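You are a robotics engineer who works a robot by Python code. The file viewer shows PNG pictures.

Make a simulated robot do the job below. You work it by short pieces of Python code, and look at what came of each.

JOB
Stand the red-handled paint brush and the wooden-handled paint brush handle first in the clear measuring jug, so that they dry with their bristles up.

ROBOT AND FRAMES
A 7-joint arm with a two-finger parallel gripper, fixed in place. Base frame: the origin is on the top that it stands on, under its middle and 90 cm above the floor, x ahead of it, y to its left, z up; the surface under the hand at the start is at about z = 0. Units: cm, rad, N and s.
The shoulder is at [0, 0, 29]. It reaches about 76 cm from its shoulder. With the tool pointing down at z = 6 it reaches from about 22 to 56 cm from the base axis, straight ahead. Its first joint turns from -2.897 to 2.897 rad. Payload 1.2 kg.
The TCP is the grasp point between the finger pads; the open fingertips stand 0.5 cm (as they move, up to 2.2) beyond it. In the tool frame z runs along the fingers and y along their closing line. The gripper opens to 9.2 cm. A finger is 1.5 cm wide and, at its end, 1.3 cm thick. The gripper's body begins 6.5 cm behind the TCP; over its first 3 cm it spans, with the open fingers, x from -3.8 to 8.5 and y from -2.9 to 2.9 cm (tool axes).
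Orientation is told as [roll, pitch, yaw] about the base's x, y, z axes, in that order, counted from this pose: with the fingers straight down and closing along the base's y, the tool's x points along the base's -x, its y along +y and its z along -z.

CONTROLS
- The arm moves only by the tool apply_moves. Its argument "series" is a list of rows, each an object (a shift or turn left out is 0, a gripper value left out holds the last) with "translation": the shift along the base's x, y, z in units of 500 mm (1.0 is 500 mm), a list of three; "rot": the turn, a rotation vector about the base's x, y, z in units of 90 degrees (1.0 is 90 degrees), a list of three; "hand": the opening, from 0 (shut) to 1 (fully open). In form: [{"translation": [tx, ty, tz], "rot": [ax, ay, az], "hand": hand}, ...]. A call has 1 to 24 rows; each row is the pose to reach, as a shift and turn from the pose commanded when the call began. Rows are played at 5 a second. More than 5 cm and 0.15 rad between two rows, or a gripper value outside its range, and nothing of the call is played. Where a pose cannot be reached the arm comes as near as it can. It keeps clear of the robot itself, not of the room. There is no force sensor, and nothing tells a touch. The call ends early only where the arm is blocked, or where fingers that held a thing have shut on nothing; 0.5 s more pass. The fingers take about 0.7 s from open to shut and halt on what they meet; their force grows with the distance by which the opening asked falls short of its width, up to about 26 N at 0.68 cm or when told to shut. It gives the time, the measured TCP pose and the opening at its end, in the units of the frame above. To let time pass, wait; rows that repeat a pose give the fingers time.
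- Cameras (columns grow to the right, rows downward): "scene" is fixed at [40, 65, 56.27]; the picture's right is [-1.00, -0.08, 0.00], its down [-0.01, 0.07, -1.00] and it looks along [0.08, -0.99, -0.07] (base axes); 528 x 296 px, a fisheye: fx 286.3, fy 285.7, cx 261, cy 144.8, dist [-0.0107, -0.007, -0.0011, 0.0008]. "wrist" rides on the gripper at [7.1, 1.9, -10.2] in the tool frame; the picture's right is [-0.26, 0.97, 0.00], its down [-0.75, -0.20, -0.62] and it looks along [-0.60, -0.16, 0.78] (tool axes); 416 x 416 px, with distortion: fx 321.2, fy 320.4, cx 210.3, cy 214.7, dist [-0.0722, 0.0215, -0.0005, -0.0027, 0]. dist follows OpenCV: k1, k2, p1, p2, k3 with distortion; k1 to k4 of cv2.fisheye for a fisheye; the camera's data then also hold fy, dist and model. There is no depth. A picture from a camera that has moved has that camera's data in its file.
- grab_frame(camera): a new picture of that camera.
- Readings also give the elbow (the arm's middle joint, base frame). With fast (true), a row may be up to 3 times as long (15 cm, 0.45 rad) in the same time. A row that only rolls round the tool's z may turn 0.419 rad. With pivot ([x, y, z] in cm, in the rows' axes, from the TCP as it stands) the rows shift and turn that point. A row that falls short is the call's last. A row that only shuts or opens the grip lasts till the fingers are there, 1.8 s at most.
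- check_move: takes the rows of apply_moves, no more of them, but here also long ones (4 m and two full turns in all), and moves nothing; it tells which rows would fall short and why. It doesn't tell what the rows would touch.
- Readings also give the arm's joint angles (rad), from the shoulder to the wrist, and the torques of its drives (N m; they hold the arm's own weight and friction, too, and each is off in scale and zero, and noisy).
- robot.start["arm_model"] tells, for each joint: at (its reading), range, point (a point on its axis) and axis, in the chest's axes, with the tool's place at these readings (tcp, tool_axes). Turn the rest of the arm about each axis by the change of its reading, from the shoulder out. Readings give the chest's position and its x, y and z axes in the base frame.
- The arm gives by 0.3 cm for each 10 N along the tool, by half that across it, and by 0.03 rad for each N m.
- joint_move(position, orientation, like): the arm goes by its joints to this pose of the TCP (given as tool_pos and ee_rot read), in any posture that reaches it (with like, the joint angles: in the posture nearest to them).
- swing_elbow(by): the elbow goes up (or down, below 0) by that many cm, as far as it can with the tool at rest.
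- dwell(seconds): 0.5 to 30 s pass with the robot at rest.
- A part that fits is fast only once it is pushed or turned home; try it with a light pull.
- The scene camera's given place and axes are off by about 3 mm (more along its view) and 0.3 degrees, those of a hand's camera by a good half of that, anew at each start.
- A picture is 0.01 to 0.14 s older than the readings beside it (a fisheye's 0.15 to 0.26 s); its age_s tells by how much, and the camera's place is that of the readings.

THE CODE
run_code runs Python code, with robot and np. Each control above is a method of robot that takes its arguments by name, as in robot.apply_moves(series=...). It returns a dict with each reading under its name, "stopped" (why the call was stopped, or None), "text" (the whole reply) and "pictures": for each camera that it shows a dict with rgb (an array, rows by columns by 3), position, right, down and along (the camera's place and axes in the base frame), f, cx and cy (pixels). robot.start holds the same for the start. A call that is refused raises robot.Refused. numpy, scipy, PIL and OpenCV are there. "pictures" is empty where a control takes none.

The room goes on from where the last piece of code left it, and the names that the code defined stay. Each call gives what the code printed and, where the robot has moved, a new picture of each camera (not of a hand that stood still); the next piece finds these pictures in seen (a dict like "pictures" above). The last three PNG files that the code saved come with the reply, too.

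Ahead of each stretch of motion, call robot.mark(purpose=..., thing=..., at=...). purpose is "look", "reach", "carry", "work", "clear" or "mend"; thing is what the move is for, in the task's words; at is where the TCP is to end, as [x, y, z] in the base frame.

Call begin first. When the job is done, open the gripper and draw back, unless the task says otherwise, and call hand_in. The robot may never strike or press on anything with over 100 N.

Request:
begin()

```text
The code runs in /workdir/runs/start0.
time: 0.0
tool_pos: [25.8, 8.81, 46.02]
ee_rot: [0.0, 0.0, 0.001]
opening: 9.18
joint angles: [-0.323, -0.065, 0.009, 1.468, 0.003, 1.738, 0.328]
joint torques: [-0.06, -2.46, -0.27, -3.09, 0.01, 0.03, 0.07]
elbow: [1.01, 0.47, 58.11]
chest position: [0.07, -0.0, 29.07]
chest axes: [[1.0, 0.0, 0.0], [0.0, 1.0, 0.0], [0.0, 0.0, 1.0]]
at 0 s; pictures: scene, wrist
```

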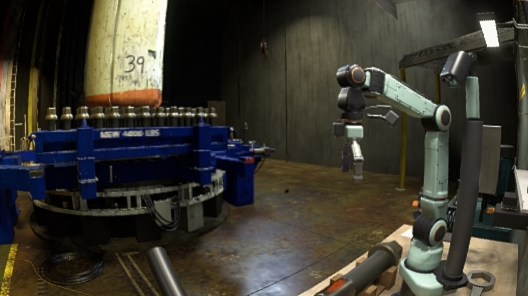

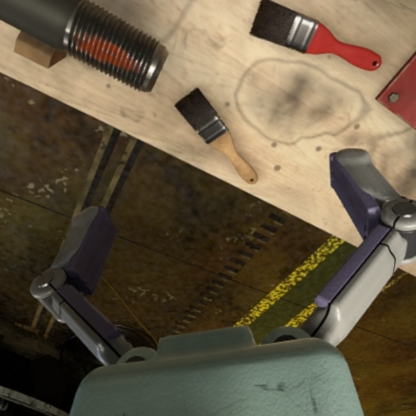

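```python
from PIL import Image
import cv2
s=robot.start
print({k:v for k,v in s.items() if k not in('pictures',)})
for c,p in s['pictures'].items():
    print(c,{k:v for k,v in p.items() if k!='rgb'})
    im=Image.fromarray(p['rgb']); k=3 if c=='scene' else 2.5
    im.resize((int(im.width*k),int(im.height*k)),Image.LANCZOS).save(c+'0.png')
```

```text
{'stopped': None, 'text': 'time: 0.0\ntool_pos: [25.8, 8.81, 46.02]\nee_rot: [0.0, 0.0, 0.001]\nopening: 9.18\njoint angles: [-0.323, -0.065, 0.009, 1.468, 0.003, 1.738, 0.328]\njoint torques: [-0.06, -2.46, -0.27, -3.09, 0.01, 0.03, 0.07]\nelbow: [1.01, 0.47, 58.11]\nchest position: [0.07, -0.0, 29.07]\nchest axes: [[1.0, 0.0, 0.0], [0.0, 1.0, 0.0], [0.0, 0.0, 1.0]]', 'time': 0.0, 'tool_pos': [25.8, 8.81, 46.02], 'ee_rot': [0.0, 0.0, 0.001], 'opening': 9.18, 'joint angles': [-0.323, -0.065, 0.009, 1.468, 0.003, 1.738, 0.328], 'joint torques': [-0.06, -2.46, -0.27, -3.09, 0.01, 0.03, 0.07], 'elbow': [1.01, 0.47, 58.11], 'chest position': [0.07, -0.0, 29.07], 'chest axes': [[1.0, 0.0, 0.0], [0.0, 1.0, 0.0], [0.0, 0.0, 1.0]], 'arm_model': {'at': [-0.32254, -0.06423, 0.0096, 1.46782, 0.00367, 1.73817, 0.3283], 'range': [[-2.86234, 2.86234], [-1.46608, 2.05949], [-2.56563, 2.56563], [0.03491, 2.56563], [-1.46608, 1.46608], [-2.00713, 2.00713], [-3.00197, 3.00197]], 'point': [[0.0, 0.0, -10.0], [0.0, 0.0, 0.0], [-0.53, -0.18, 8.69], [1.06, 0.39, 29.14], [20.72, 7.17, 35.69], [25.76, 8.89, 36.59], [25.76, 8.89, 29.59]], 'axis': [[0.0, 0.0, -1.0], [-0.3169, 0.9484, 0.0], [-0.0609, -0.0204, 0.9979], [-0.326, 0.9454, -0.0006], [0.1577, 0.0537, -0.986], [-0.3226, 0.9466, 0.0], [-0.0001, 0.0, -1.0]], 'slides': [False, False, False, False, False, False, False], 'tcp': [25.76, 8.89, 16.99], 'tool_axes': [[-1.0, -0.0001, 0.0001], [-0.0001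, 1.0, 0.0], [-0.0001, 0.0, -1.0]]}}
scene {'position': array([40.  , 65.  , 56.27]), 'right': array([-0.9969, -0.0787,  0.    ]), 'down': array([-0.0056,  0.071 , -0.9975]), 'along': array([ 0.0785, -0.9944, -0.0712]), 'f': 286.3, 'cx': 261.0, 'cy': 144.8, 'fy': 285.7, 'dist': array([-0.0107, -0.007 , -0.0011,  0.0008]), 'model': 'fisheye', 'age_s': 0.166}
wrist {'position': array([18.53, 10.64, 56.29]), 'right': array([2.619e-01, 9.651e-01, 2.000e-04]), 'down': array([ 0.754 , -0.2048,  0.6241]), 'along': array([ 0.6023, -0.1633, -0.7814]), 'f': 321.2, 'cx': 210.3, 'cy': 214.7, 'fy': 320.4, 'dist': array([-0.0722,  0.0215, -0.0005, -0.0027,  0.    ]), 'model': 'radial', 'age_s': 0.09}
at 0 s; pictures: scene0.png, wrist0.png
```

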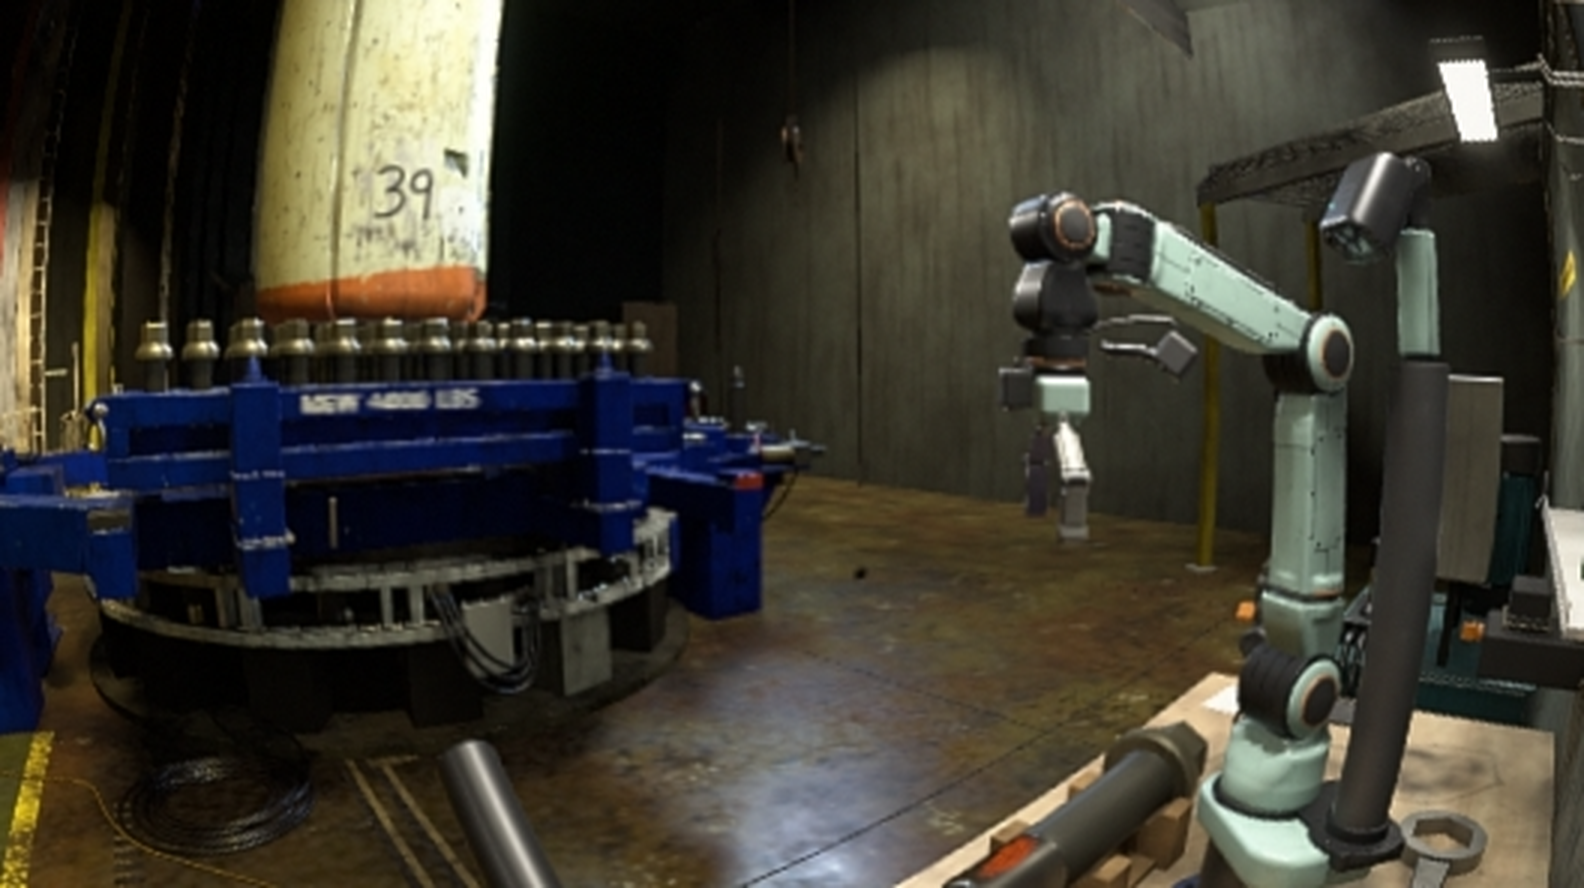

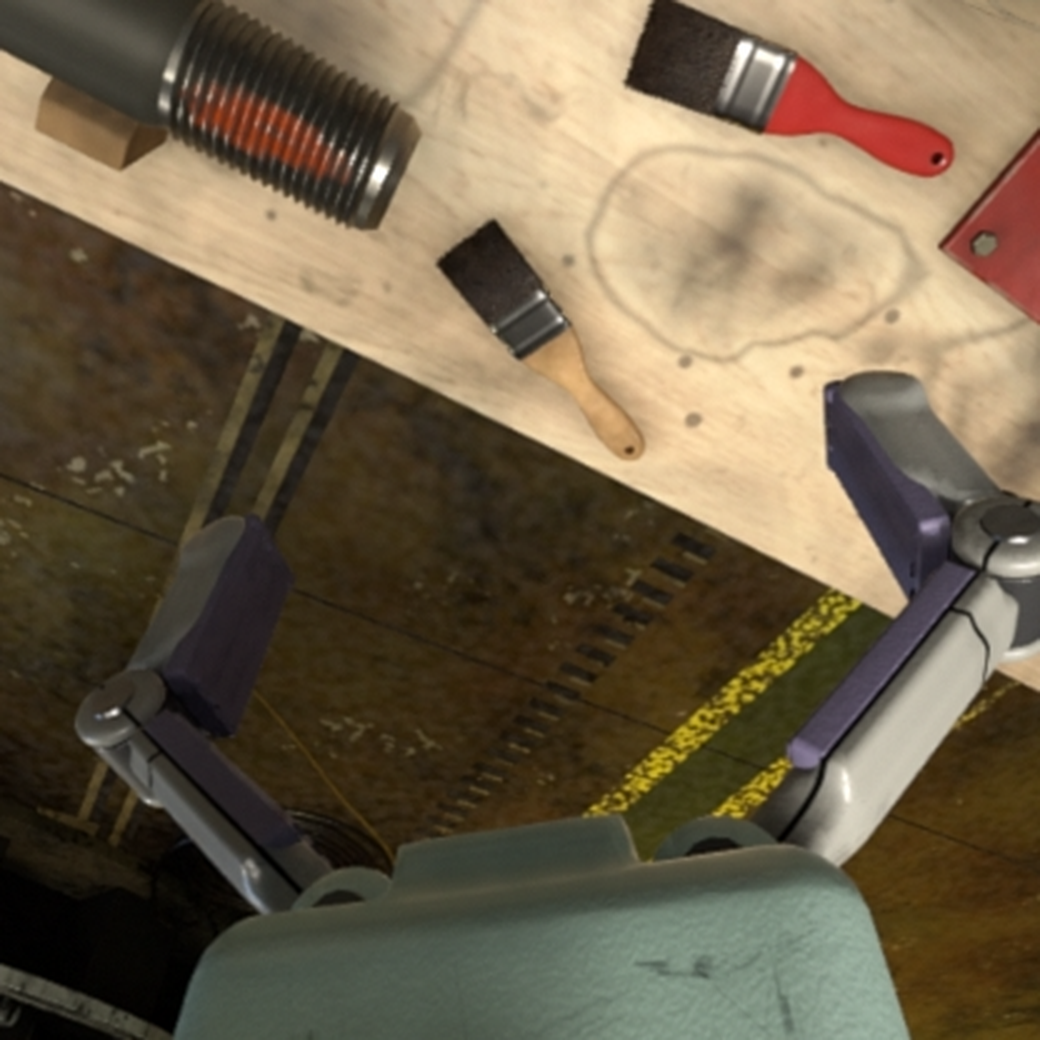

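```python
def ray(p,u,v):
    K=np.array([[p['f'],0,p['cx']],[0,p['fy'],p['cy']],[0,0,1.]])
    pt=np.array([[[u,v]]],float)
    if p['model']=='fisheye': n=cv2.fisheye.undistortPoints(pt,K,np.array(p['dist']))[0,0]
    else: n=cv2.undistortPoints(pt,K,np.array(p['dist']))[0,0]
    d=n[0]*p['right']+n[1]*p['down']+p['along']
    return np.array(p['position']),d/np.linalg.norm(d)
def onz(p,u,v,z=0):
    o,d=ray(p,u,v); return o+d*(z-o[2])/d[2]
def proj(p,P):
    P=np.atleast_2d(np.array(P,float))-p['position']
    c=np.stack([P@p['right'],P@p['down'],P@p['along']],1)
    K=np.array([[p['f'],0,p['cx']],[0,p['fy'],p['cy']],[0,0,1.]])
    if p['model']=='fisheye': q=cv2.fisheye.projectPoints(c[:,None,:].copy(),np.zeros(3),np.zeros(3),K,np.array(p['dist']))[0]
    else: q=cv2.projectPoints(c,np.zeros(3),np.zeros(3),K,np.array(p['dist']))[0]
    return q[:,0,:]
np.set_printoptions(precision=2,suppress=True)
w0=s['pictures']['wrist']; s0=s['pictures']['scene']
def U(x,k): return (x+.5)/k-.5
for n,(u,v,z) in dict(redtip=(953,160,.7),redhole=(936,158,1),redfer=(780,92,1),redbr=(640,40,1),redbr1=(627,85,1),woodtip=(636,458,.7),woodfer=(543,342,1),woodbr=(467,240,1),wb1=(438,262,1),wb2=(496,220,1),edge1=(0,182,0),edge2=(900,615,0),edge3=(1040,692,0),plate=(940,247,0),plate2=(1040,130,0),plate3=(1040,323,0),boltend=(395,170,5),tl=(0,0,0),tr=(1040,0,0),tm=(520,0,0)).items():
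    print(n,onz(w0,U(u,2.5),U(v,2.5),z))
for n,(u,v,z) in dict(corner=(1215,675,0),edge=(900,885,0),spanner=(1445,838,0),far=(1555,730,0),pipe=(470,750,20),pipe2=(470,750,30),bolthead=(1160,760,5)).items():
    print(n,onz(s0,U(u,3),U(v,3),z))
```

```text
redtip [37.92 34.68  0.7 ]
redhole [37.41 33.43  1.  ]
redfer [30.97 23.69  1.  ]
redbr [26.   15.74  1.  ]
redbr1 [28.23 14.49  1.  ]
woodtip [55.64  9.92  0.7 ]
woodfer [43.56  5.13  1.  ]
woodbr [34.88  2.02  1.  ]
wb1 [35.81 -0.4   1.  ]
wb2 [34.1   4.32  1.  ]
edge1 [ 22.67 -27.45   0.  ]
edge2 [81.18 32.1  -0.  ]
edge3 [97.97 47.98  0.  ]
plate [44.06 34.29  0.  ]
plate2 [37.59 40.65  0.  ]
plate3 [51.99 42.16  0.  ]
boltend [28.47 -0.26  5.  ]
tl [ 13.62 -20.72  -0.  ]
tr [29.86 39.9   0.  ]
tm [22.23  9.31  0.  ]
corner [-31.23 -82.77   0.  ]
edge [ 33.56 -17.86   0.  ]
spanner [-37.71 -12.97   0.  ]
far [-82.37 -34.88   0.  ]
pipe [76.51 -6.2  20.  ]
pipe2 [66.45 13.43 30.  ]
bolthead [ -3.   -37.82   5.  ]
at 0 s; pictures: none, as the robot has not moved
```

```python
def topmap(p,z=0,x0=-50,x1=90,y0=-70,y1=90,k=6):
    xs=np.arange(x1,x0,-1/k); ys=np.arange(y1,y0,-1/k)
    X,Y=np.meshgrid(xs,ys,indexing='ij')
    P=np.stack([X.ravel(),Y.ravel(),np.full(X.size,z)],1)
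    Q=P-p['position']; c=np.stack([Q@p['right'],Q@p['down'],Q@p['along']],1)
    a=c[:,0]/c[:,2]; b=c[:,1]/c[:,2]; r2=a*a+b*b; d=p['dist']
    if p['model']=='fisheye':
        r=np.sqrt(r2); t=np.arctan(r); td=t*(1+d[0]*t**2+d[1]*t**4+d[2]*t**6+d[3]*t**8); a2=a*td/r; b2=b*td/r; ok=c[:,2]>0
    else:
        g=1+d[0]*r2+d[1]*r2**2; a2=a*g+2*d[2]*a*b+d[3]*(r2+2*a*a); b2=b*g+d[2]*(r2+2*b*b)+2*d[3]*a*b; ok=(c[:,2]>0)&(r2<1.5)
    u=np.where(ok,p['f']*a2+p['cx'],-9).reshape(X.shape).astype('f4'); v=np.where(ok,p['fy']*b2+p['cy'],-9).reshape(X.shape).astype('f4')
    return cv2.remap(p['rgb'],u,v,cv2.INTER_CUBIC)
A=topmap(s0);B=topmap(w0)
M=np.where(B.sum(2,keepdims=True)>0,B,A).copy()
for r in (22,56): cv2.circle(M,(90*6,90*6),r*6,(0,255,0),1)
Image.fromarray(M).save('map.png')
o,d=ray(s0,U(470,3),U(750,3))
for t in range(10,80,5):
    P=o+d*t; print(t,P,proj(w0,P), 'diam',t*58/3/286)
```

```text
10 [44.16 56.9  52.14] [[14379.37  2212.02]] diam 0.675990675990676
15 [46.23 52.84 50.08] [[3158.89  727.53]] diam 1.013986013986014
20 [48.31 48.79 48.01] [[1296.38  444.95]] diam 1.351981351981352
25 [50.39 44.74 45.95] [[835.85 375.06]] diam 1.68997668997669
30 [52.47 40.69 43.88] [[663.6  354.54]] diam 2.027972027972028
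35 [54.55 36.63 41.82] [[568.42 347.45]] diam 2.3659673659673657
40 [56.62 32.58 39.76] [[500.85 344.38]] diam 2.703962703962704
45 [58.7  28.53 37.69] [[446.94 342.54]] diam 3.041958041958042
50 [60.78 24.48 35.63] [[401.8 341.1]] diam 3.37995337995338
55 [62.86 20.43 33.56] [[363.17 339.79]] diam 3.7179487179487176
60 [64.94 16.37 31.5 ] [[329.75 338.54]] diam 4.055944055944056
65 [67.01 12.32 29.43] [[300.59 337.33]] diam 4.3939393939393945
70 [69.09  8.27 27.37] [[274.99 336.17]] diam 4.731934731934731
75 [71.17  4.22 25.31] [[252.38 335.06]] diam 5.06993006993007
at 0 s; pictures: map.png
```

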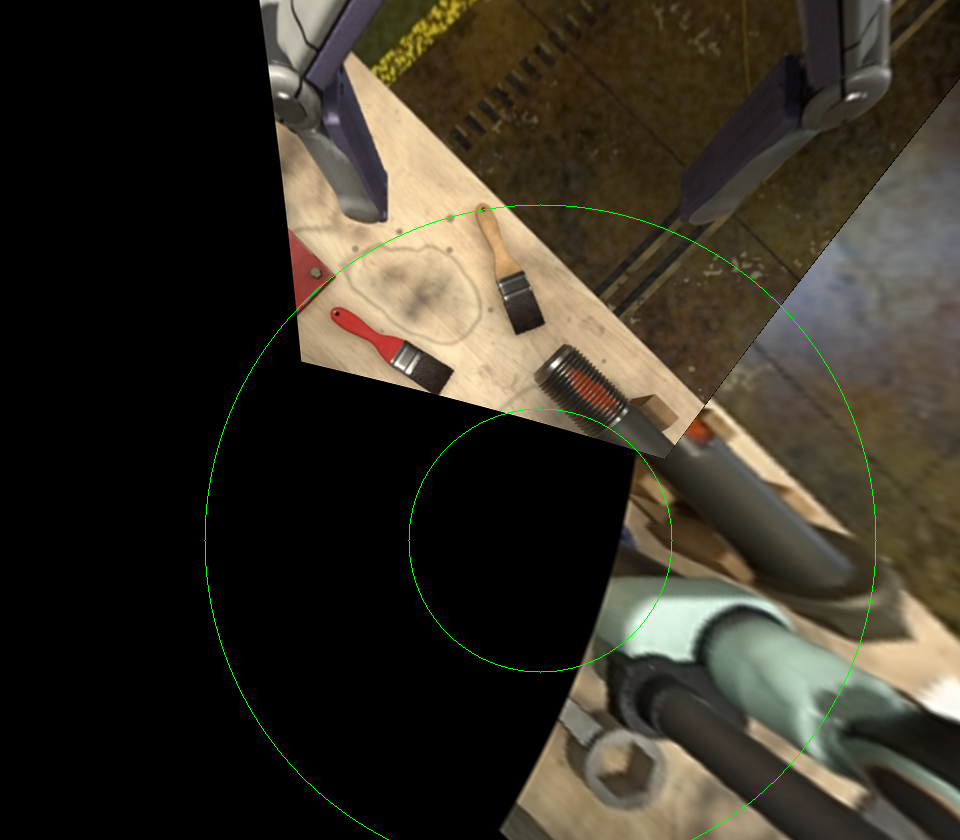

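```python
from scipy.spatial.transform import Rotation as Rot, Slerp
R0=np.diag([-1.,1,-1])
def E(r,p,y): return Rot.from_euler('xyz',[r,p,y],degrees=True)
cmd={'p':np.array([25.78,8.85,46.0]),'R':E(0,0,0),'h':1.0}
log=[]
def rows_of(poses):
    out=[]
    for p,R,h in poses:
        out.append({'translation':((np.array(p)-cmd['p'])/50).tolist(),'rot':((R*cmd['R'].inv()).as_rotvec()/(np.pi/2)).tolist(),'hand':float(h)})
    return out
def line(p1,R1,h1=None,dp=4.0,da=0.13,start=None,ease=True,nmin=2):
    p0,Ra,h0=start if start else (cmd['p'],cmd['R'],cmd['h'])
    h1=h0 if h1 is None else h1; p1=np.array(p1,float)
    k=1.25 if ease else 1
    n=max(nmin,int(np.ceil(k*max(np.linalg.norm(p1-p0)/dp,(R1*Ra.inv()).magnitude()/da))))
    sl=Slerp([0,1],Rot.concatenate([Ra,R1])); out=[]
    for i in range(1,n+1):
        t=i/n
        if ease: t=0.5*t+0.5*(3*t*t-2*t**3)
        t=min(t,1.)
        out.append((p0+(p1-p0)*t,sl(t),h0+(h1-h0)*t))
    return out
def play(poses):
    for i in range(0,len(poses),24):
        ch=poses[i:i+24]
        r=robot.apply_moves(series=rows_of(ch))
        cmd['p'],cmd['R'],cmd['h']=np.array(ch[-1][0]),ch[-1][1],ch[-1][2]
        log.append(r)
        if r['stopped']: print('STOPPED',r['stopped']); break
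    print(r['text']); print('cmd',cmd['p'],cmd['R'].as_euler('xyz'))
    return r
def big(p,name,k=2.5):
    im=Image.fromarray(p['rgb']); im.resize((int(im.width*k),int(im.height*k)),Image.LANCZOS).save(name)
robot.mark(purpose='look',thing='clear measuring jug',at=[19,19,44])
r=play(line([19,19,44],E(0,0,66)))
w1=robot.grab_frame(camera='wrist')['pictures']['wrist']; big(w1,'w1.png')
```

```text
time: 3.1
tool_pos: [18.9, 18.93, 43.88]
ee_rot: [0.0, -0.001, 1.149]
opening: 9.18
joint angles: [-0.789, -0.098, -0.003, 1.58, -0.009, 1.658, -0.354]
joint torques: [-0.37, -2.59, -0.52, -3.08, 0.07, 0.0, 0.03]
elbow: [-0.12, 0.18, 58.19]
joints allow a turn about the tool's z of: [4.189, -4.189]
chest position: [0.07, -0.0, 29.07]
chest axes: [[1.0, 0.0, 0.0], [0.0, 1.0, 0.0], [0.0, 0.0, 1.0]]
cmd [19. 19. 44.] [0.   0.   1.15]
at 3 s; pictures: scene, wrist, w1.png
```

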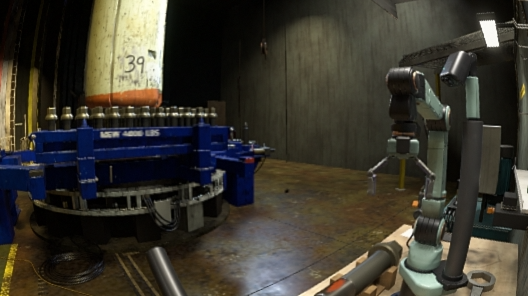

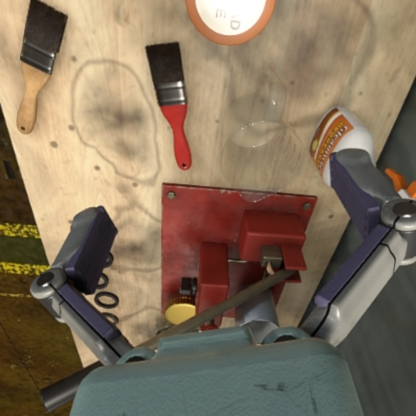

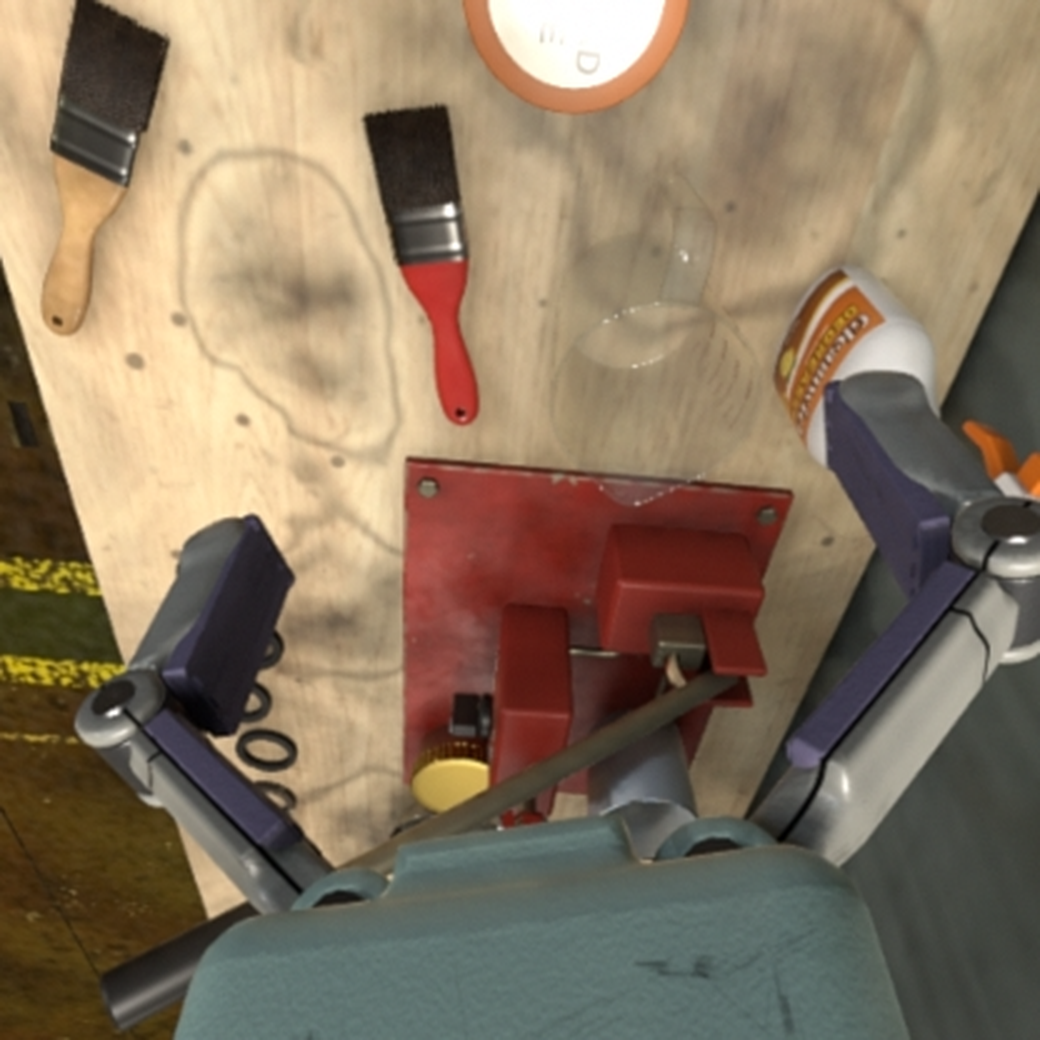

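```python
def avg(cam='wrist',n=8):
    ps=[robot.grab_frame(camera=cam)['pictures'][cam] for _ in range(n)]
    p=dict(ps[-1]); p['f32']=np.mean([q['rgb'].astype('f4') for q in ps],0); p['rgb']=np.clip(p['f32']+.5,0,255).astype('u1')
    print('frame diff',np.abs(ps[0]['rgb'].astype(int)-ps[-1]['rgb']).mean(), ps[0]['position'],ps[-1]['position'])
    return p
w1=avg()
def crop(p,u0,v0,u1,v1,k,name=None,gain=1.0,curves=(),grid=True):
    a=p.get('f32',p['rgb'].astype('f4'))[v0:v1,u0:u1]
    a=cv2.resize(a,None,fx=k,fy=k,interpolation=cv2.INTER_CUBIC)
    if gain!=1:
        m=cv2.GaussianBlur(a,(0,0),k*8); a=(a-m)*gain+m*0.5+64
    a=np.clip(a,0,255).astype('u1').copy()
    for P,col in curves:
        q=(proj(p,P)-[u0,v0]+.5)*k-.5
        for x,y in q:
            if abs(x)<1e4 and abs(y)<1e4: cv2.circle(a,(int(round(x)),int(round(y))),1 if len(q)>12 else 3,col,-1)
    if grid:
        for u in range((u0//10+1)*10,u1,10):
            x=int((u-u0+.5)*k); cv2.line(a,(x,0),(x,8),(0,255,255),1); cv2.putText(a,str(u),(x-12,20),0,.38,(0,255,255),1)
        for v in range((v0//10+1)*10,v1,10):
            y=int((v-v0+.5)*k); cv2.line(a,(0,y),(8,y),(0,255,255),1); cv2.putText(a,str(v),(10,y+4),0,.38,(0,255,255),1)
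    if name: Image.fromarray(a).save(name)
    return a
crop(w1,200,55,325,215,7,'j1.png',3.0); crop(w1,200,55,325,215,7,'j2.png');
```

```text
frame diff 4.872513329018737 [14.09 13.22 54.27] [14.09 13.22 54.27]
at 3 s; pictures: j1.png, j2.png
```

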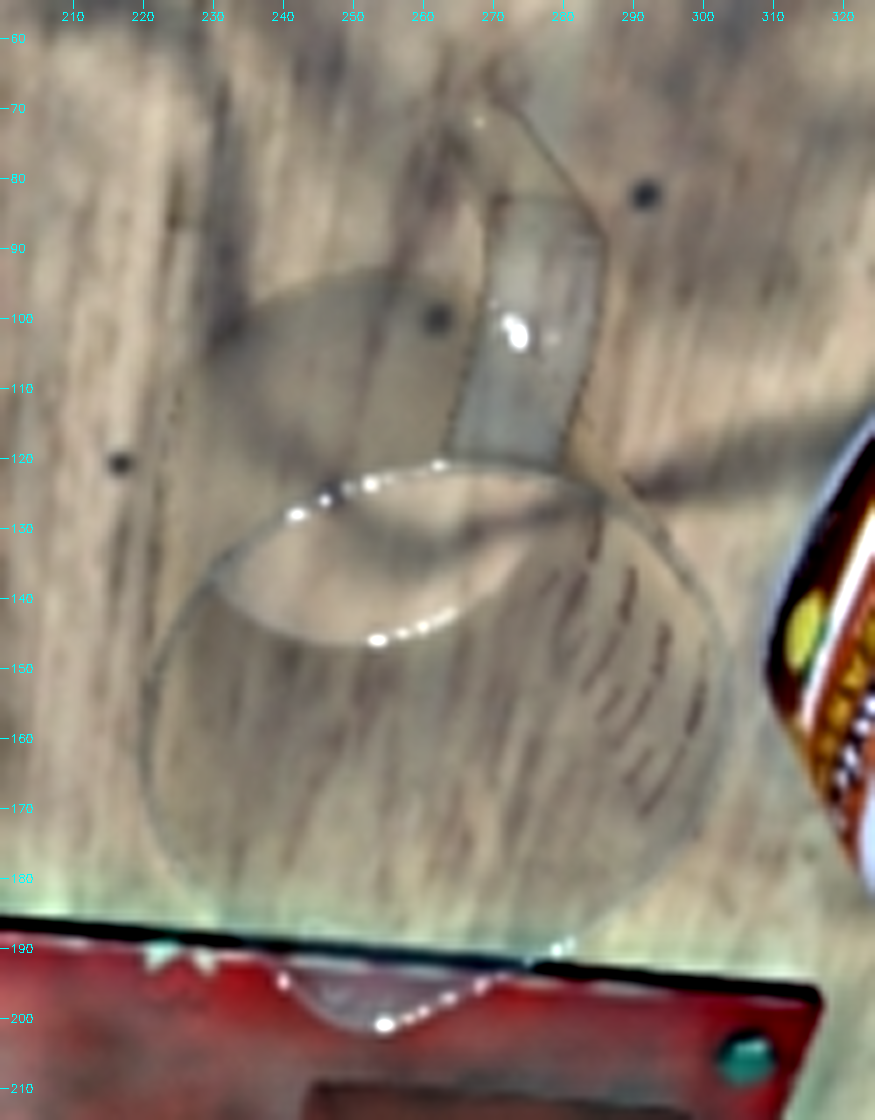

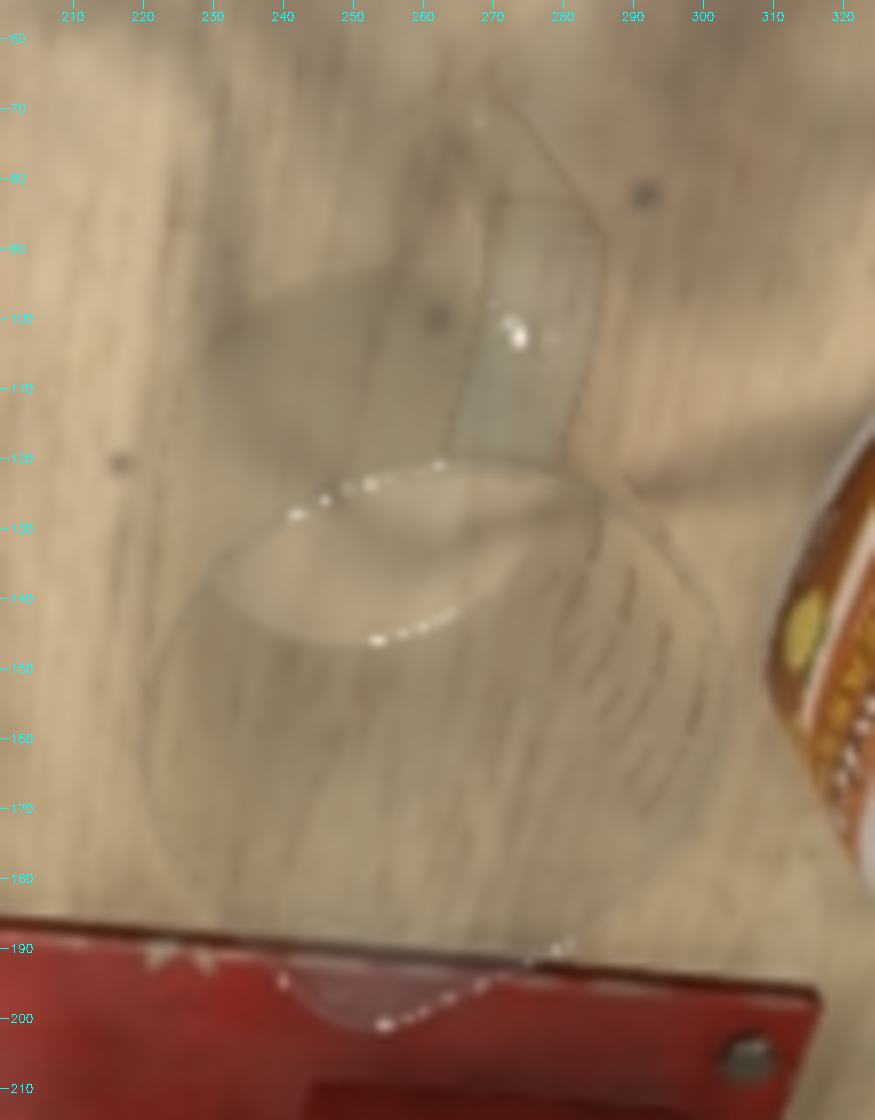

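```python
from scipy.optimize import least_squares
def C(x,y,u0,v0,k): return ((x+.5)/k-.5+u0,(y+.5)/k-.5+v0)
rim=[C(x,y,200,55,7) for x,y in [(297,514),(372,483),(440,466),(520,467),(600,495),(670,555),(715,630),(729,720),(700,820),(640,895),(565,948),(150,690),(146,770),(165,850),(215,572),(180,620)]]
base=[C(x,y,200,55,7) for x,y in [(378,640),(425,627),(448,615),(520,555),(300,642),(240,612),(205,370),(270,298),(360,270),(440,280)]]
def fitc(P):
    f=lambda q:np.hypot(P[:,0]-q[0],P[:,1]-q[1])-q[2]
    r=least_squares(f,[*P[:,:2].mean(0),5]); return r.x,np.abs(r.fun).max()
for z in (0,.3,.6): print('base',z,fitc(np.array([onz(w1,*q,z) for q in base])))
for z in (10,12,13,14,15,16): print('rim',z,fitc(np.array([onz(w1,*q,z) for q in rim])))
def tri(obs):
    A=np.zeros((3,3));b=np.zeros(3);L=[]
    for p,u,v in obs:
        o,d=ray(p,u,v);M=np.eye(3)-np.outer(d,d);A+=M;b+=M@o;L.append((M,o))
    x=np.linalg.solve(A,b); return x,[round(float(np.linalg.norm(M@(x-o))),2) for M,o in L]
for n,a,b in [('redhole',(936,158),(460,412)),('woodhole',(629,450),(58,321)),('spot',(693,420),(134,360)),('spot2',(568,260),(184,147)),('spot3',(892,316),(338,462)),('spot4',(796,371),(242,420)),('bolt',(985,243),(428,488)),('redferL',(764,133),(401,265)),('redferR',(797,55),(467,258)),('wferL',(519,360),(52,151)),('wferR',(570,325),(127,186))]:
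    print(n,tri([(w0,U(a[0],2.5),U(a[1],2.5)),(w1,U(b[0],2.5),U(b[1],2.5))]))
print('lever end',tri([(s0,U(468,3),U(752,3)),(w1,U(112,2.5),U(1003,2.5))]))
M=topmap(w1,0,0,70,-10,70,12); Image.fromarray(M).save('map.png')
crop(w1,130,30,210,180,7,'r1.png'); crop(w1,0,0,80,145,7,'b1.png');
```

```text
base 0 (array([22.57, 35.03,  4.92]), np.float64(0.17922890182217))
base 0.3 (array([22.52, 34.91,  4.89]), np.float64(0.17823813948334433))
base 0.6 (array([22.48, 34.79,  4.86]), np.float64(0.17724737730613604))
rim 10 (array([23.47, 37.43,  6.55]), np.float64(0.10133590618694921))
rim 12 (array([23.05, 36.34,  6.25]), np.float64(0.09675782141883094))
rim 13 (array([22.84, 35.79,  6.1 ]), np.float64(0.09446877897592199))
rim 14 (array([22.63, 35.24,  5.95]), np.float64(0.0921797366235948))
rim 15 (array([22.41, 34.7 ,  5.81]), np.float64(0.08989069422322338))
rim 16 (array([22.2 , 34.15,  5.66]), np.float64(0.08760165192531932))
redhole (array([38.18, 34.39, -1.18]), [0.07, 0.07])
woodhole (array([56.23,  9.57, -1.51]), [0.12, 0.12])
spot (array([55.26, 15.27, -2.46]), [0.04, 0.04])
spot2 (array([39.13,  8.31, -1.99]), [0.08, 0.08])
spot3 (array([50.12, 31.99, -2.76]), [0.11, 0.11])
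spot4 (array([52.32, 23.92, -1.51]), [0.1, 0.1])
bolt (array([44.82, 37.82, -0.52]), [0.07, 0.07])
redferL (array([34.5 , 23.58, -4.08]), [0.02, 0.02])
redferR (array([29.71, 25.69, -1.75]), [0.09, 0.09])
wferL (array([45.49,  2.86, -0.98]), [0.12, 0.12])
wferR (array([44.06,  7.3 , -1.83]), [0.1, 0.1])
lever end (array([56.56, 32.67, 39.24]), [0.45, 0.45])
at 3 s; pictures: map.png, r1.png, b1.png
```

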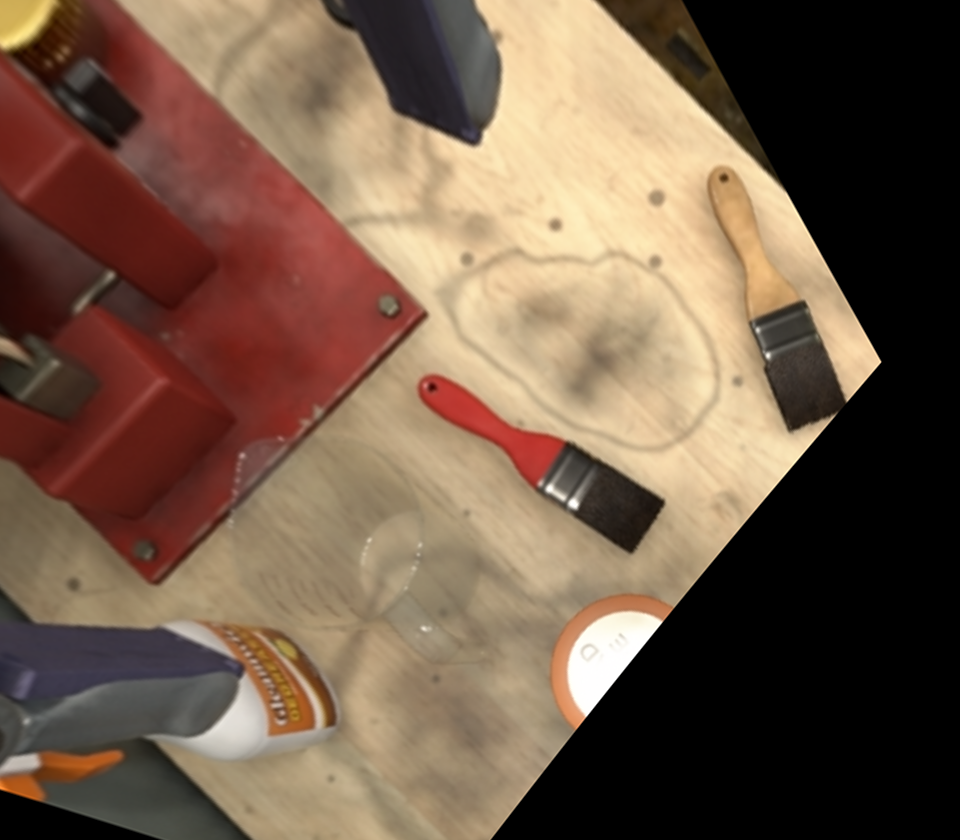

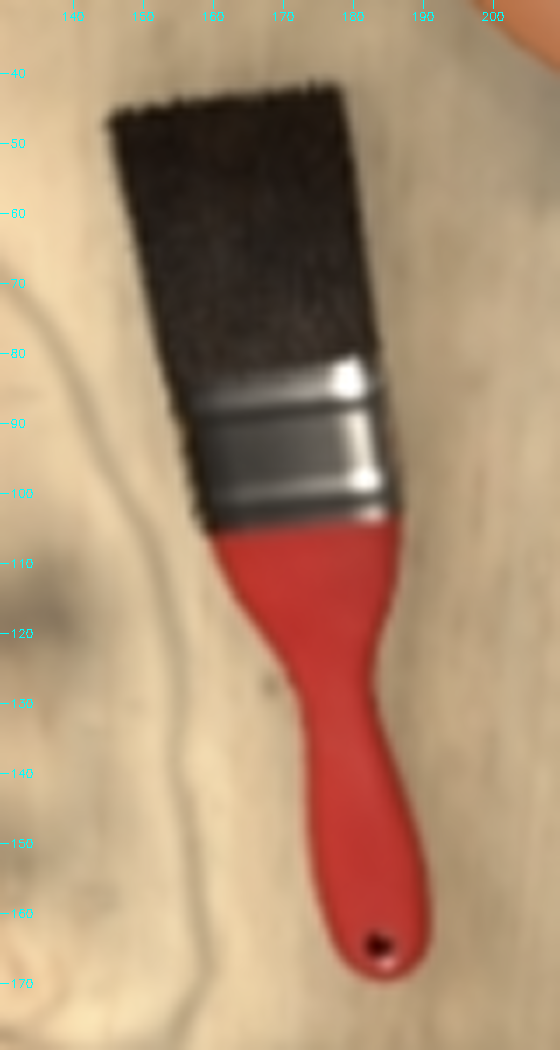

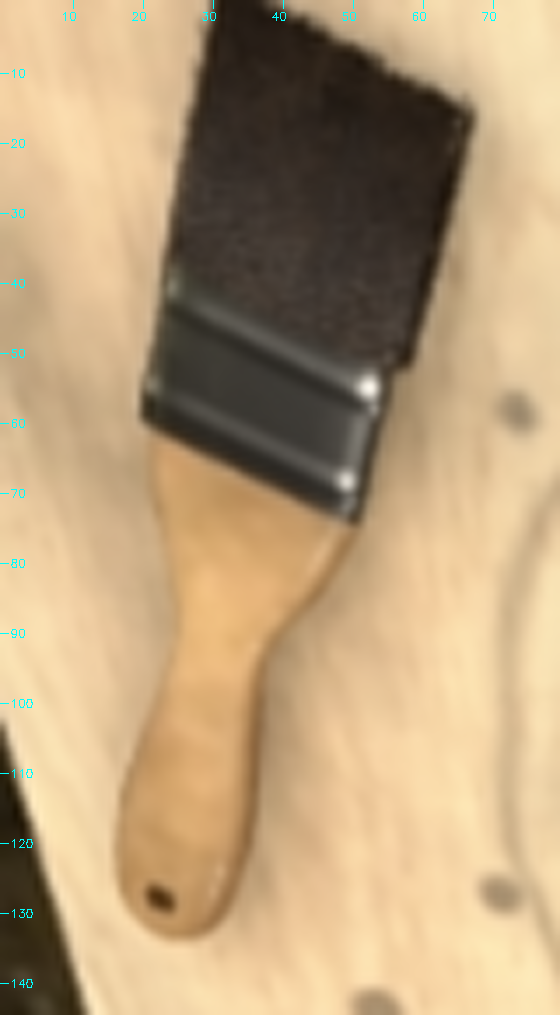

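```python
print('bolt red mark',tri([(s0,U(1005,3),U(857,3)),(w0,U(255,2.5),U(128,2.5))]))
for z in (4,6,8): print('bolt end',z,onz(w0,U(420,2.5),U(125,2.5),z),onz(w0,U(375,2.5),U(228,2.5),z))
for n,q,z in [('tip',(388,980),.7),('hole',(378,945),1.2),('fL',(200,535),.9),('fR',(402,517),.9),('bL',(168,385),.9),('bR',(380,358),.9),('eL',(107,118),.9),('eR',(342,85),.9)]:
    print('red',n,onz(w1,*C(*q,130,30,7),z))
for n,q,z in [('tip',(165,937),.7),('hole',(160,897),1.2),('fL',(140,415),1.1),('fR',(358,522),.7),('bL',(168,275),1.1),('bR',(394,372),.7),('eR',(475,108),.9)]:
    print('wood',n,onz(w1,*C(*q,0,0,7),z))
def chk(poses):
    r=robot.check_move(series=rows_of(poses)); return r['text']
for yp in (-20,-35,-50,-65):
    print(yp,chk([([28,19,11],E(0,-20,58),.8),([29.5,21.4,2.2],E(0,-20,58),.8),([30,21,14],E(0,-15,55),.5),([30,23,27],E(0,25,10),.5),([22.5,35,33],E(0,65,yp),.5),([22.5,35,16],E(0,65,yp),.5),([30,28,22],E(0,65,yp),.5)]))
s1=avg('scene'); crop(s1,350,55,470,205,6,'s1.png'); crop(s0,320,55,440,205,6,'s0.png');
```

```text
bolt red mark (array([23.98, -5.51, 11.12]), [0.69, 0.69])
bolt end 4 [26.63  1.89  4.  ] [31.68 -2.97  4.  ]
bolt end 6 [26.32  2.23  6.  ] [31.17 -2.45  6.  ]
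bolt end 8 [26.01  2.56  8.  ] [30.67 -1.93  8.  ]
red tip [37.96 34.73  0.7 ]
red hole [37.21 33.55  1.2 ]
red fL [33.05 22.54  0.9 ]
red fR [29.  25.3  0.9]
red bL [31.11 19.52  0.9 ]
red bR [26.91 22.19  0.9 ]
red eL [28.05 14.61  0.9 ]
red eR [23.66 17.37  0.9 ]
wood tip [55.52 10.41  0.7 ]
wood hole [54.24  9.76  1.2 ]
wood fL [44.31  3.15  1.1 ]
wood fR [42.73  7.68  0.7 ]
wood bL [41.27  1.99  1.1 ]
wood bR [39.35  6.31  0.7 ]
wood eR [33.61  4.38  0.9 ]
-20 every row is in reach
-35 every row is in reach
-50 every row is in reach
-65 every row is in reach
frame diff 0.7903912435162436 [40.   65.   56.27] [40.   65.   56.27]
at 3 s; pictures: scene, wrist, s1.png, s0.png
```

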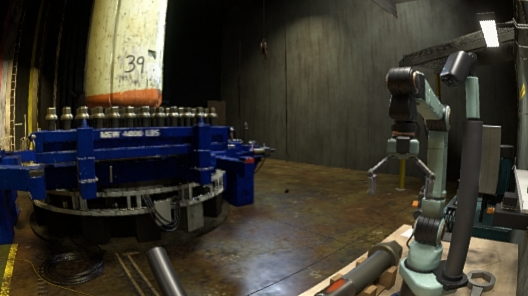

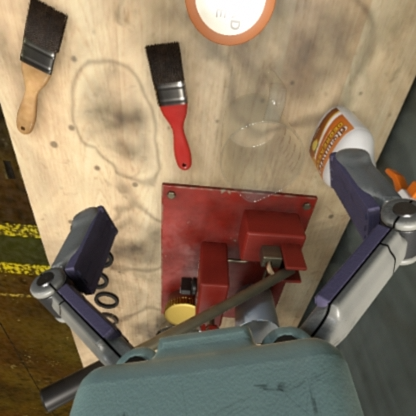

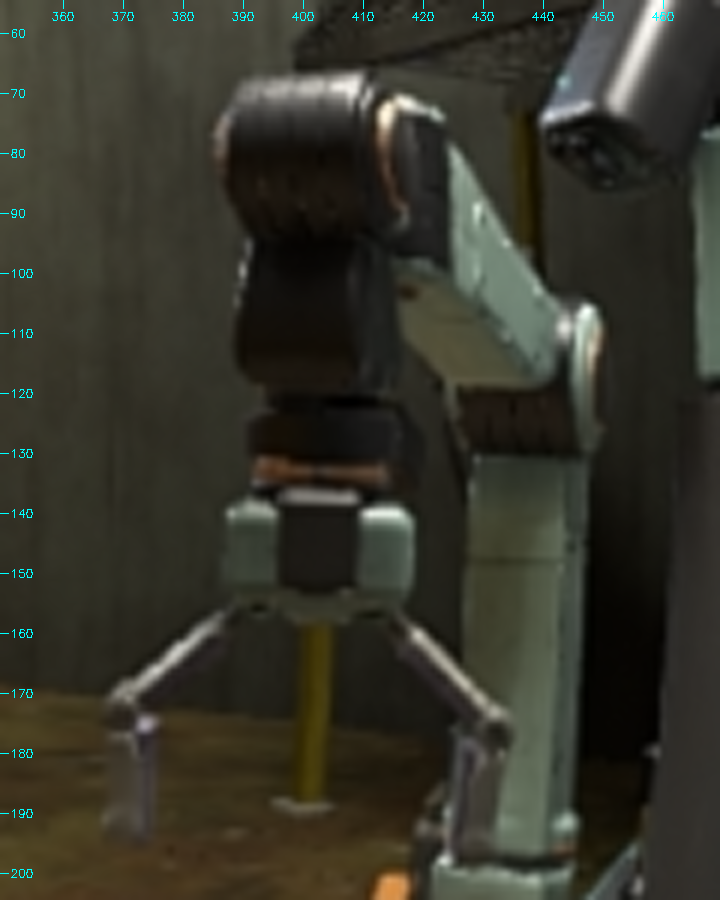

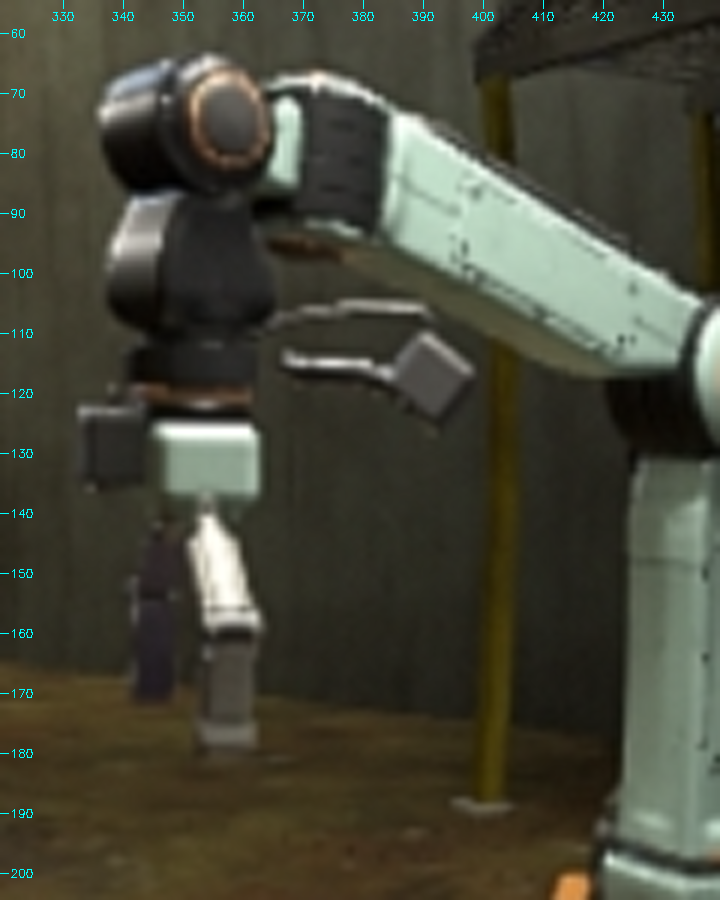

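```python
def axes(R): return R.as_matrix()@R0
Rr=E(0,-20,57.1); zt=axes(Rr)[:,2]
g_red=np.array([29.65,21.88,0])-np.array([zt[0],zt[1],0])*1.4; g_red[2]=2.2
pre=g_red-zt*7.5; print(g_red,pre)
robot.mark(purpose='reach',thing='red-handled paint brush',at=g_red.tolist())
r=play(line(pre,Rr,0.8,dp=4.2))
w2=avg(); big(w2,'w2.png')
```

```text
[29.39 21.48  2.2 ] [28.   19.32  9.25]
time: 6.0
tool_pos: [27.97, 19.25, 9.1]
ee_rot: [0.002, -0.345, 0.997]
opening: 7.48
joint angles: [-0.672, 0.546, -0.248, 2.314, -0.298, -0.014, -0.478]
joint torques: [0.26, -3.98, -0.61, -1.63, -0.19, -0.25, 0.03]
elbow: [14.16, 10.26, 52.34]
joints allow a turn about the tool's z of: [3.491, -2.443]
chest position: [0.07, -0.0, 29.07]
chest axes: [[1.0, 0.0, 0.0], [0.0, 1.0, 0.0], [0.0, 0.0, 1.0]]
cmd [28.   19.32  9.25] [-0.   -0.35  1.  ]
frame diff 8.603403907790927 [20.75 11.76 16.24] [20.75 11.76 16.24]
at 6 s; pictures: scene, wrist, w2.png
```

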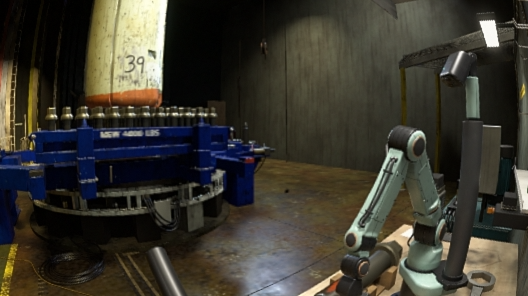

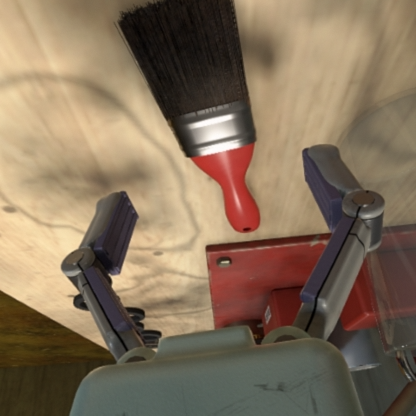

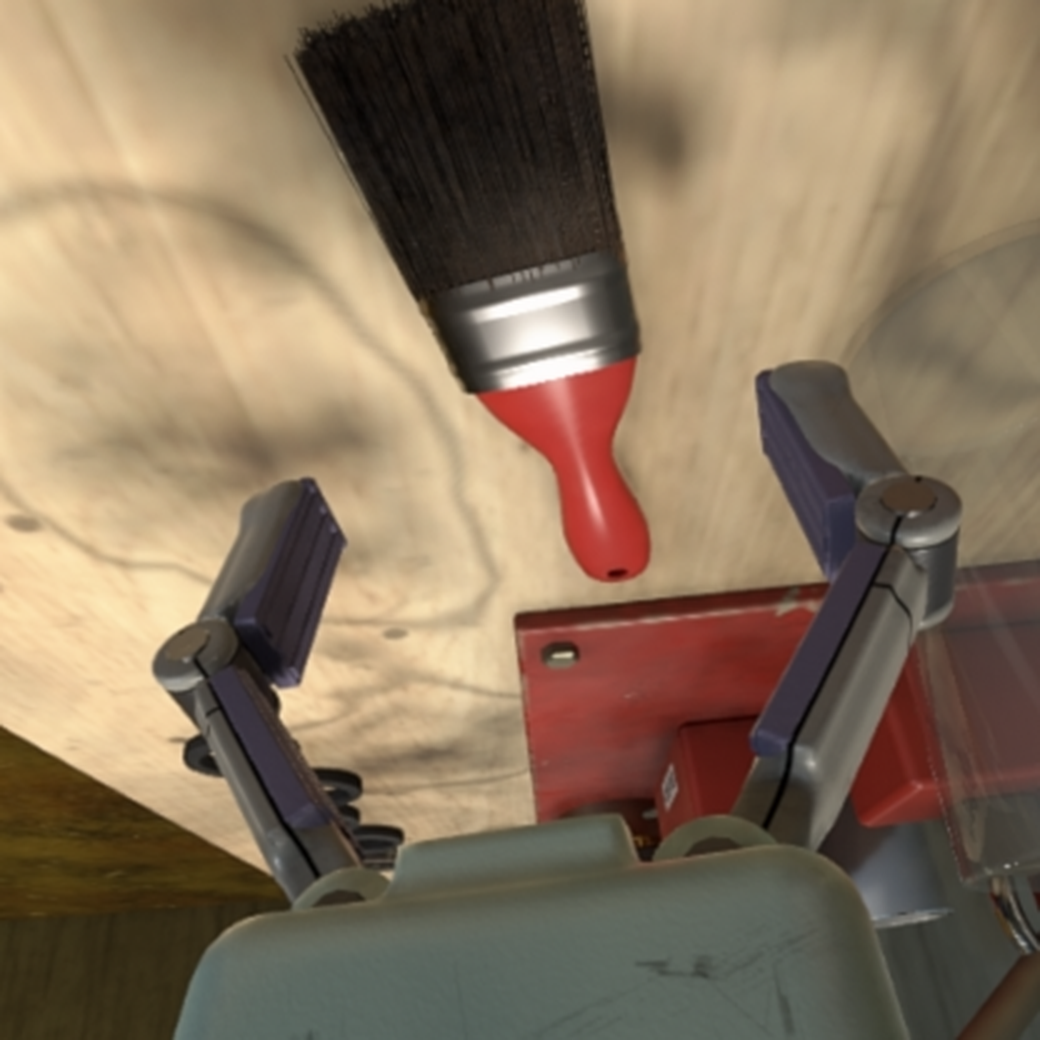

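```python
def V(p,u,v): return (p,U(u,2.5),U(v,2.5))
print('hole',tri([V(w0,936,158),V(w1,460,412),V(w2,618,572)]))
print('spot3',tri([V(w0,892,316),V(w1,338,462),V(w2,396,633)]))
print('spot5',tri([V(w0,685,361),V(w1,178,318),V(w2,22,523)]))
print('spot6',tri([V(w0,824,142),(w1,*C(270,686,130,30,7)),V(w2,525,446)]))
print('bolt',tri([V(w0,985,243),V(w1,428,488),V(w2,561,656)]))
print('platecorner',tri([V(w0,940,247),V(w1,407,461),V(w2,517,630)]))
for z in (.6,.9,1.2):
  print(z,[ (n,onz(w2,U(u,2.5),U(v,2.5),z)[:2]) for n,u,v in [('fL',466,390),('fR',640,350),('bL',420,300),('bR',624,250),('tip',620,581)]])
def circ(c,r,z,n=90):
    t=np.linspace(0,2*np.pi,n,endpoint=False); return np.stack([c[0]+r*np.cos(t),c[1]+r*np.sin(t),np.full(n,z)],1)
J=np.array([22.55,35.0])
crop(w2,320,70,416,400,3,'j1.png',2.0,curves=[(circ(J,4.9,0),(0,255,0)),(circ(J,5.88,14.5),(0,255,0))]);
crop(w2,350,290,416,390,9,'j2.png',2.0,curves=[(circ(J,5.88,14.5),(0,255,0))]);
crop(w2,150,80,280,245,6,'r1.png');
```

```text
hole (array([37.13, 33.41,  1.41]), [0.2, 0.08, 0.13])
spot3 (array([48.52, 31.13, -0.08]), [0.24, 0.1, 0.14])
spot5 (array([48.3 , 15.34, -0.07]), [0.17, 0.07, 0.14])
spot6 (array([34.83, 26.61, -0.02]), [0.15, 0.06, 0.1])
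bolt (array([43.72, 36.9 ,  1.56]), [0.18, 0.07, 0.11])
platecorner (array([43.5 , 34.08,  1.04]), [0.24, 0.17, 0.07])
0.6 [('fL', array([33.38, 23.05])), ('fR', array([29.24, 25.8 ])), ('bL', array([31.55, 20.08])), ('bR', array([27.3 , 22.94])), ('tip', array([38.38, 35.32]))]
0.9 [('fL', array([33.14, 22.83])), ('fR', array([29.08, 25.53])), ('bL', array([31.34, 19.93])), ('bR', array([27.18, 22.72])), ('tip', array([38.04, 34.87]))]
1.2 [('fL', array([32.89, 22.61])), ('fR', array([28.91, 25.26])), ('bL', array([31.14, 19.77])), ('bR', array([27.05, 22.51])), ('tip', array([37.7 , 34.41]))]
at 6 s; pictures: j1.png, j2.png, r1.png
```

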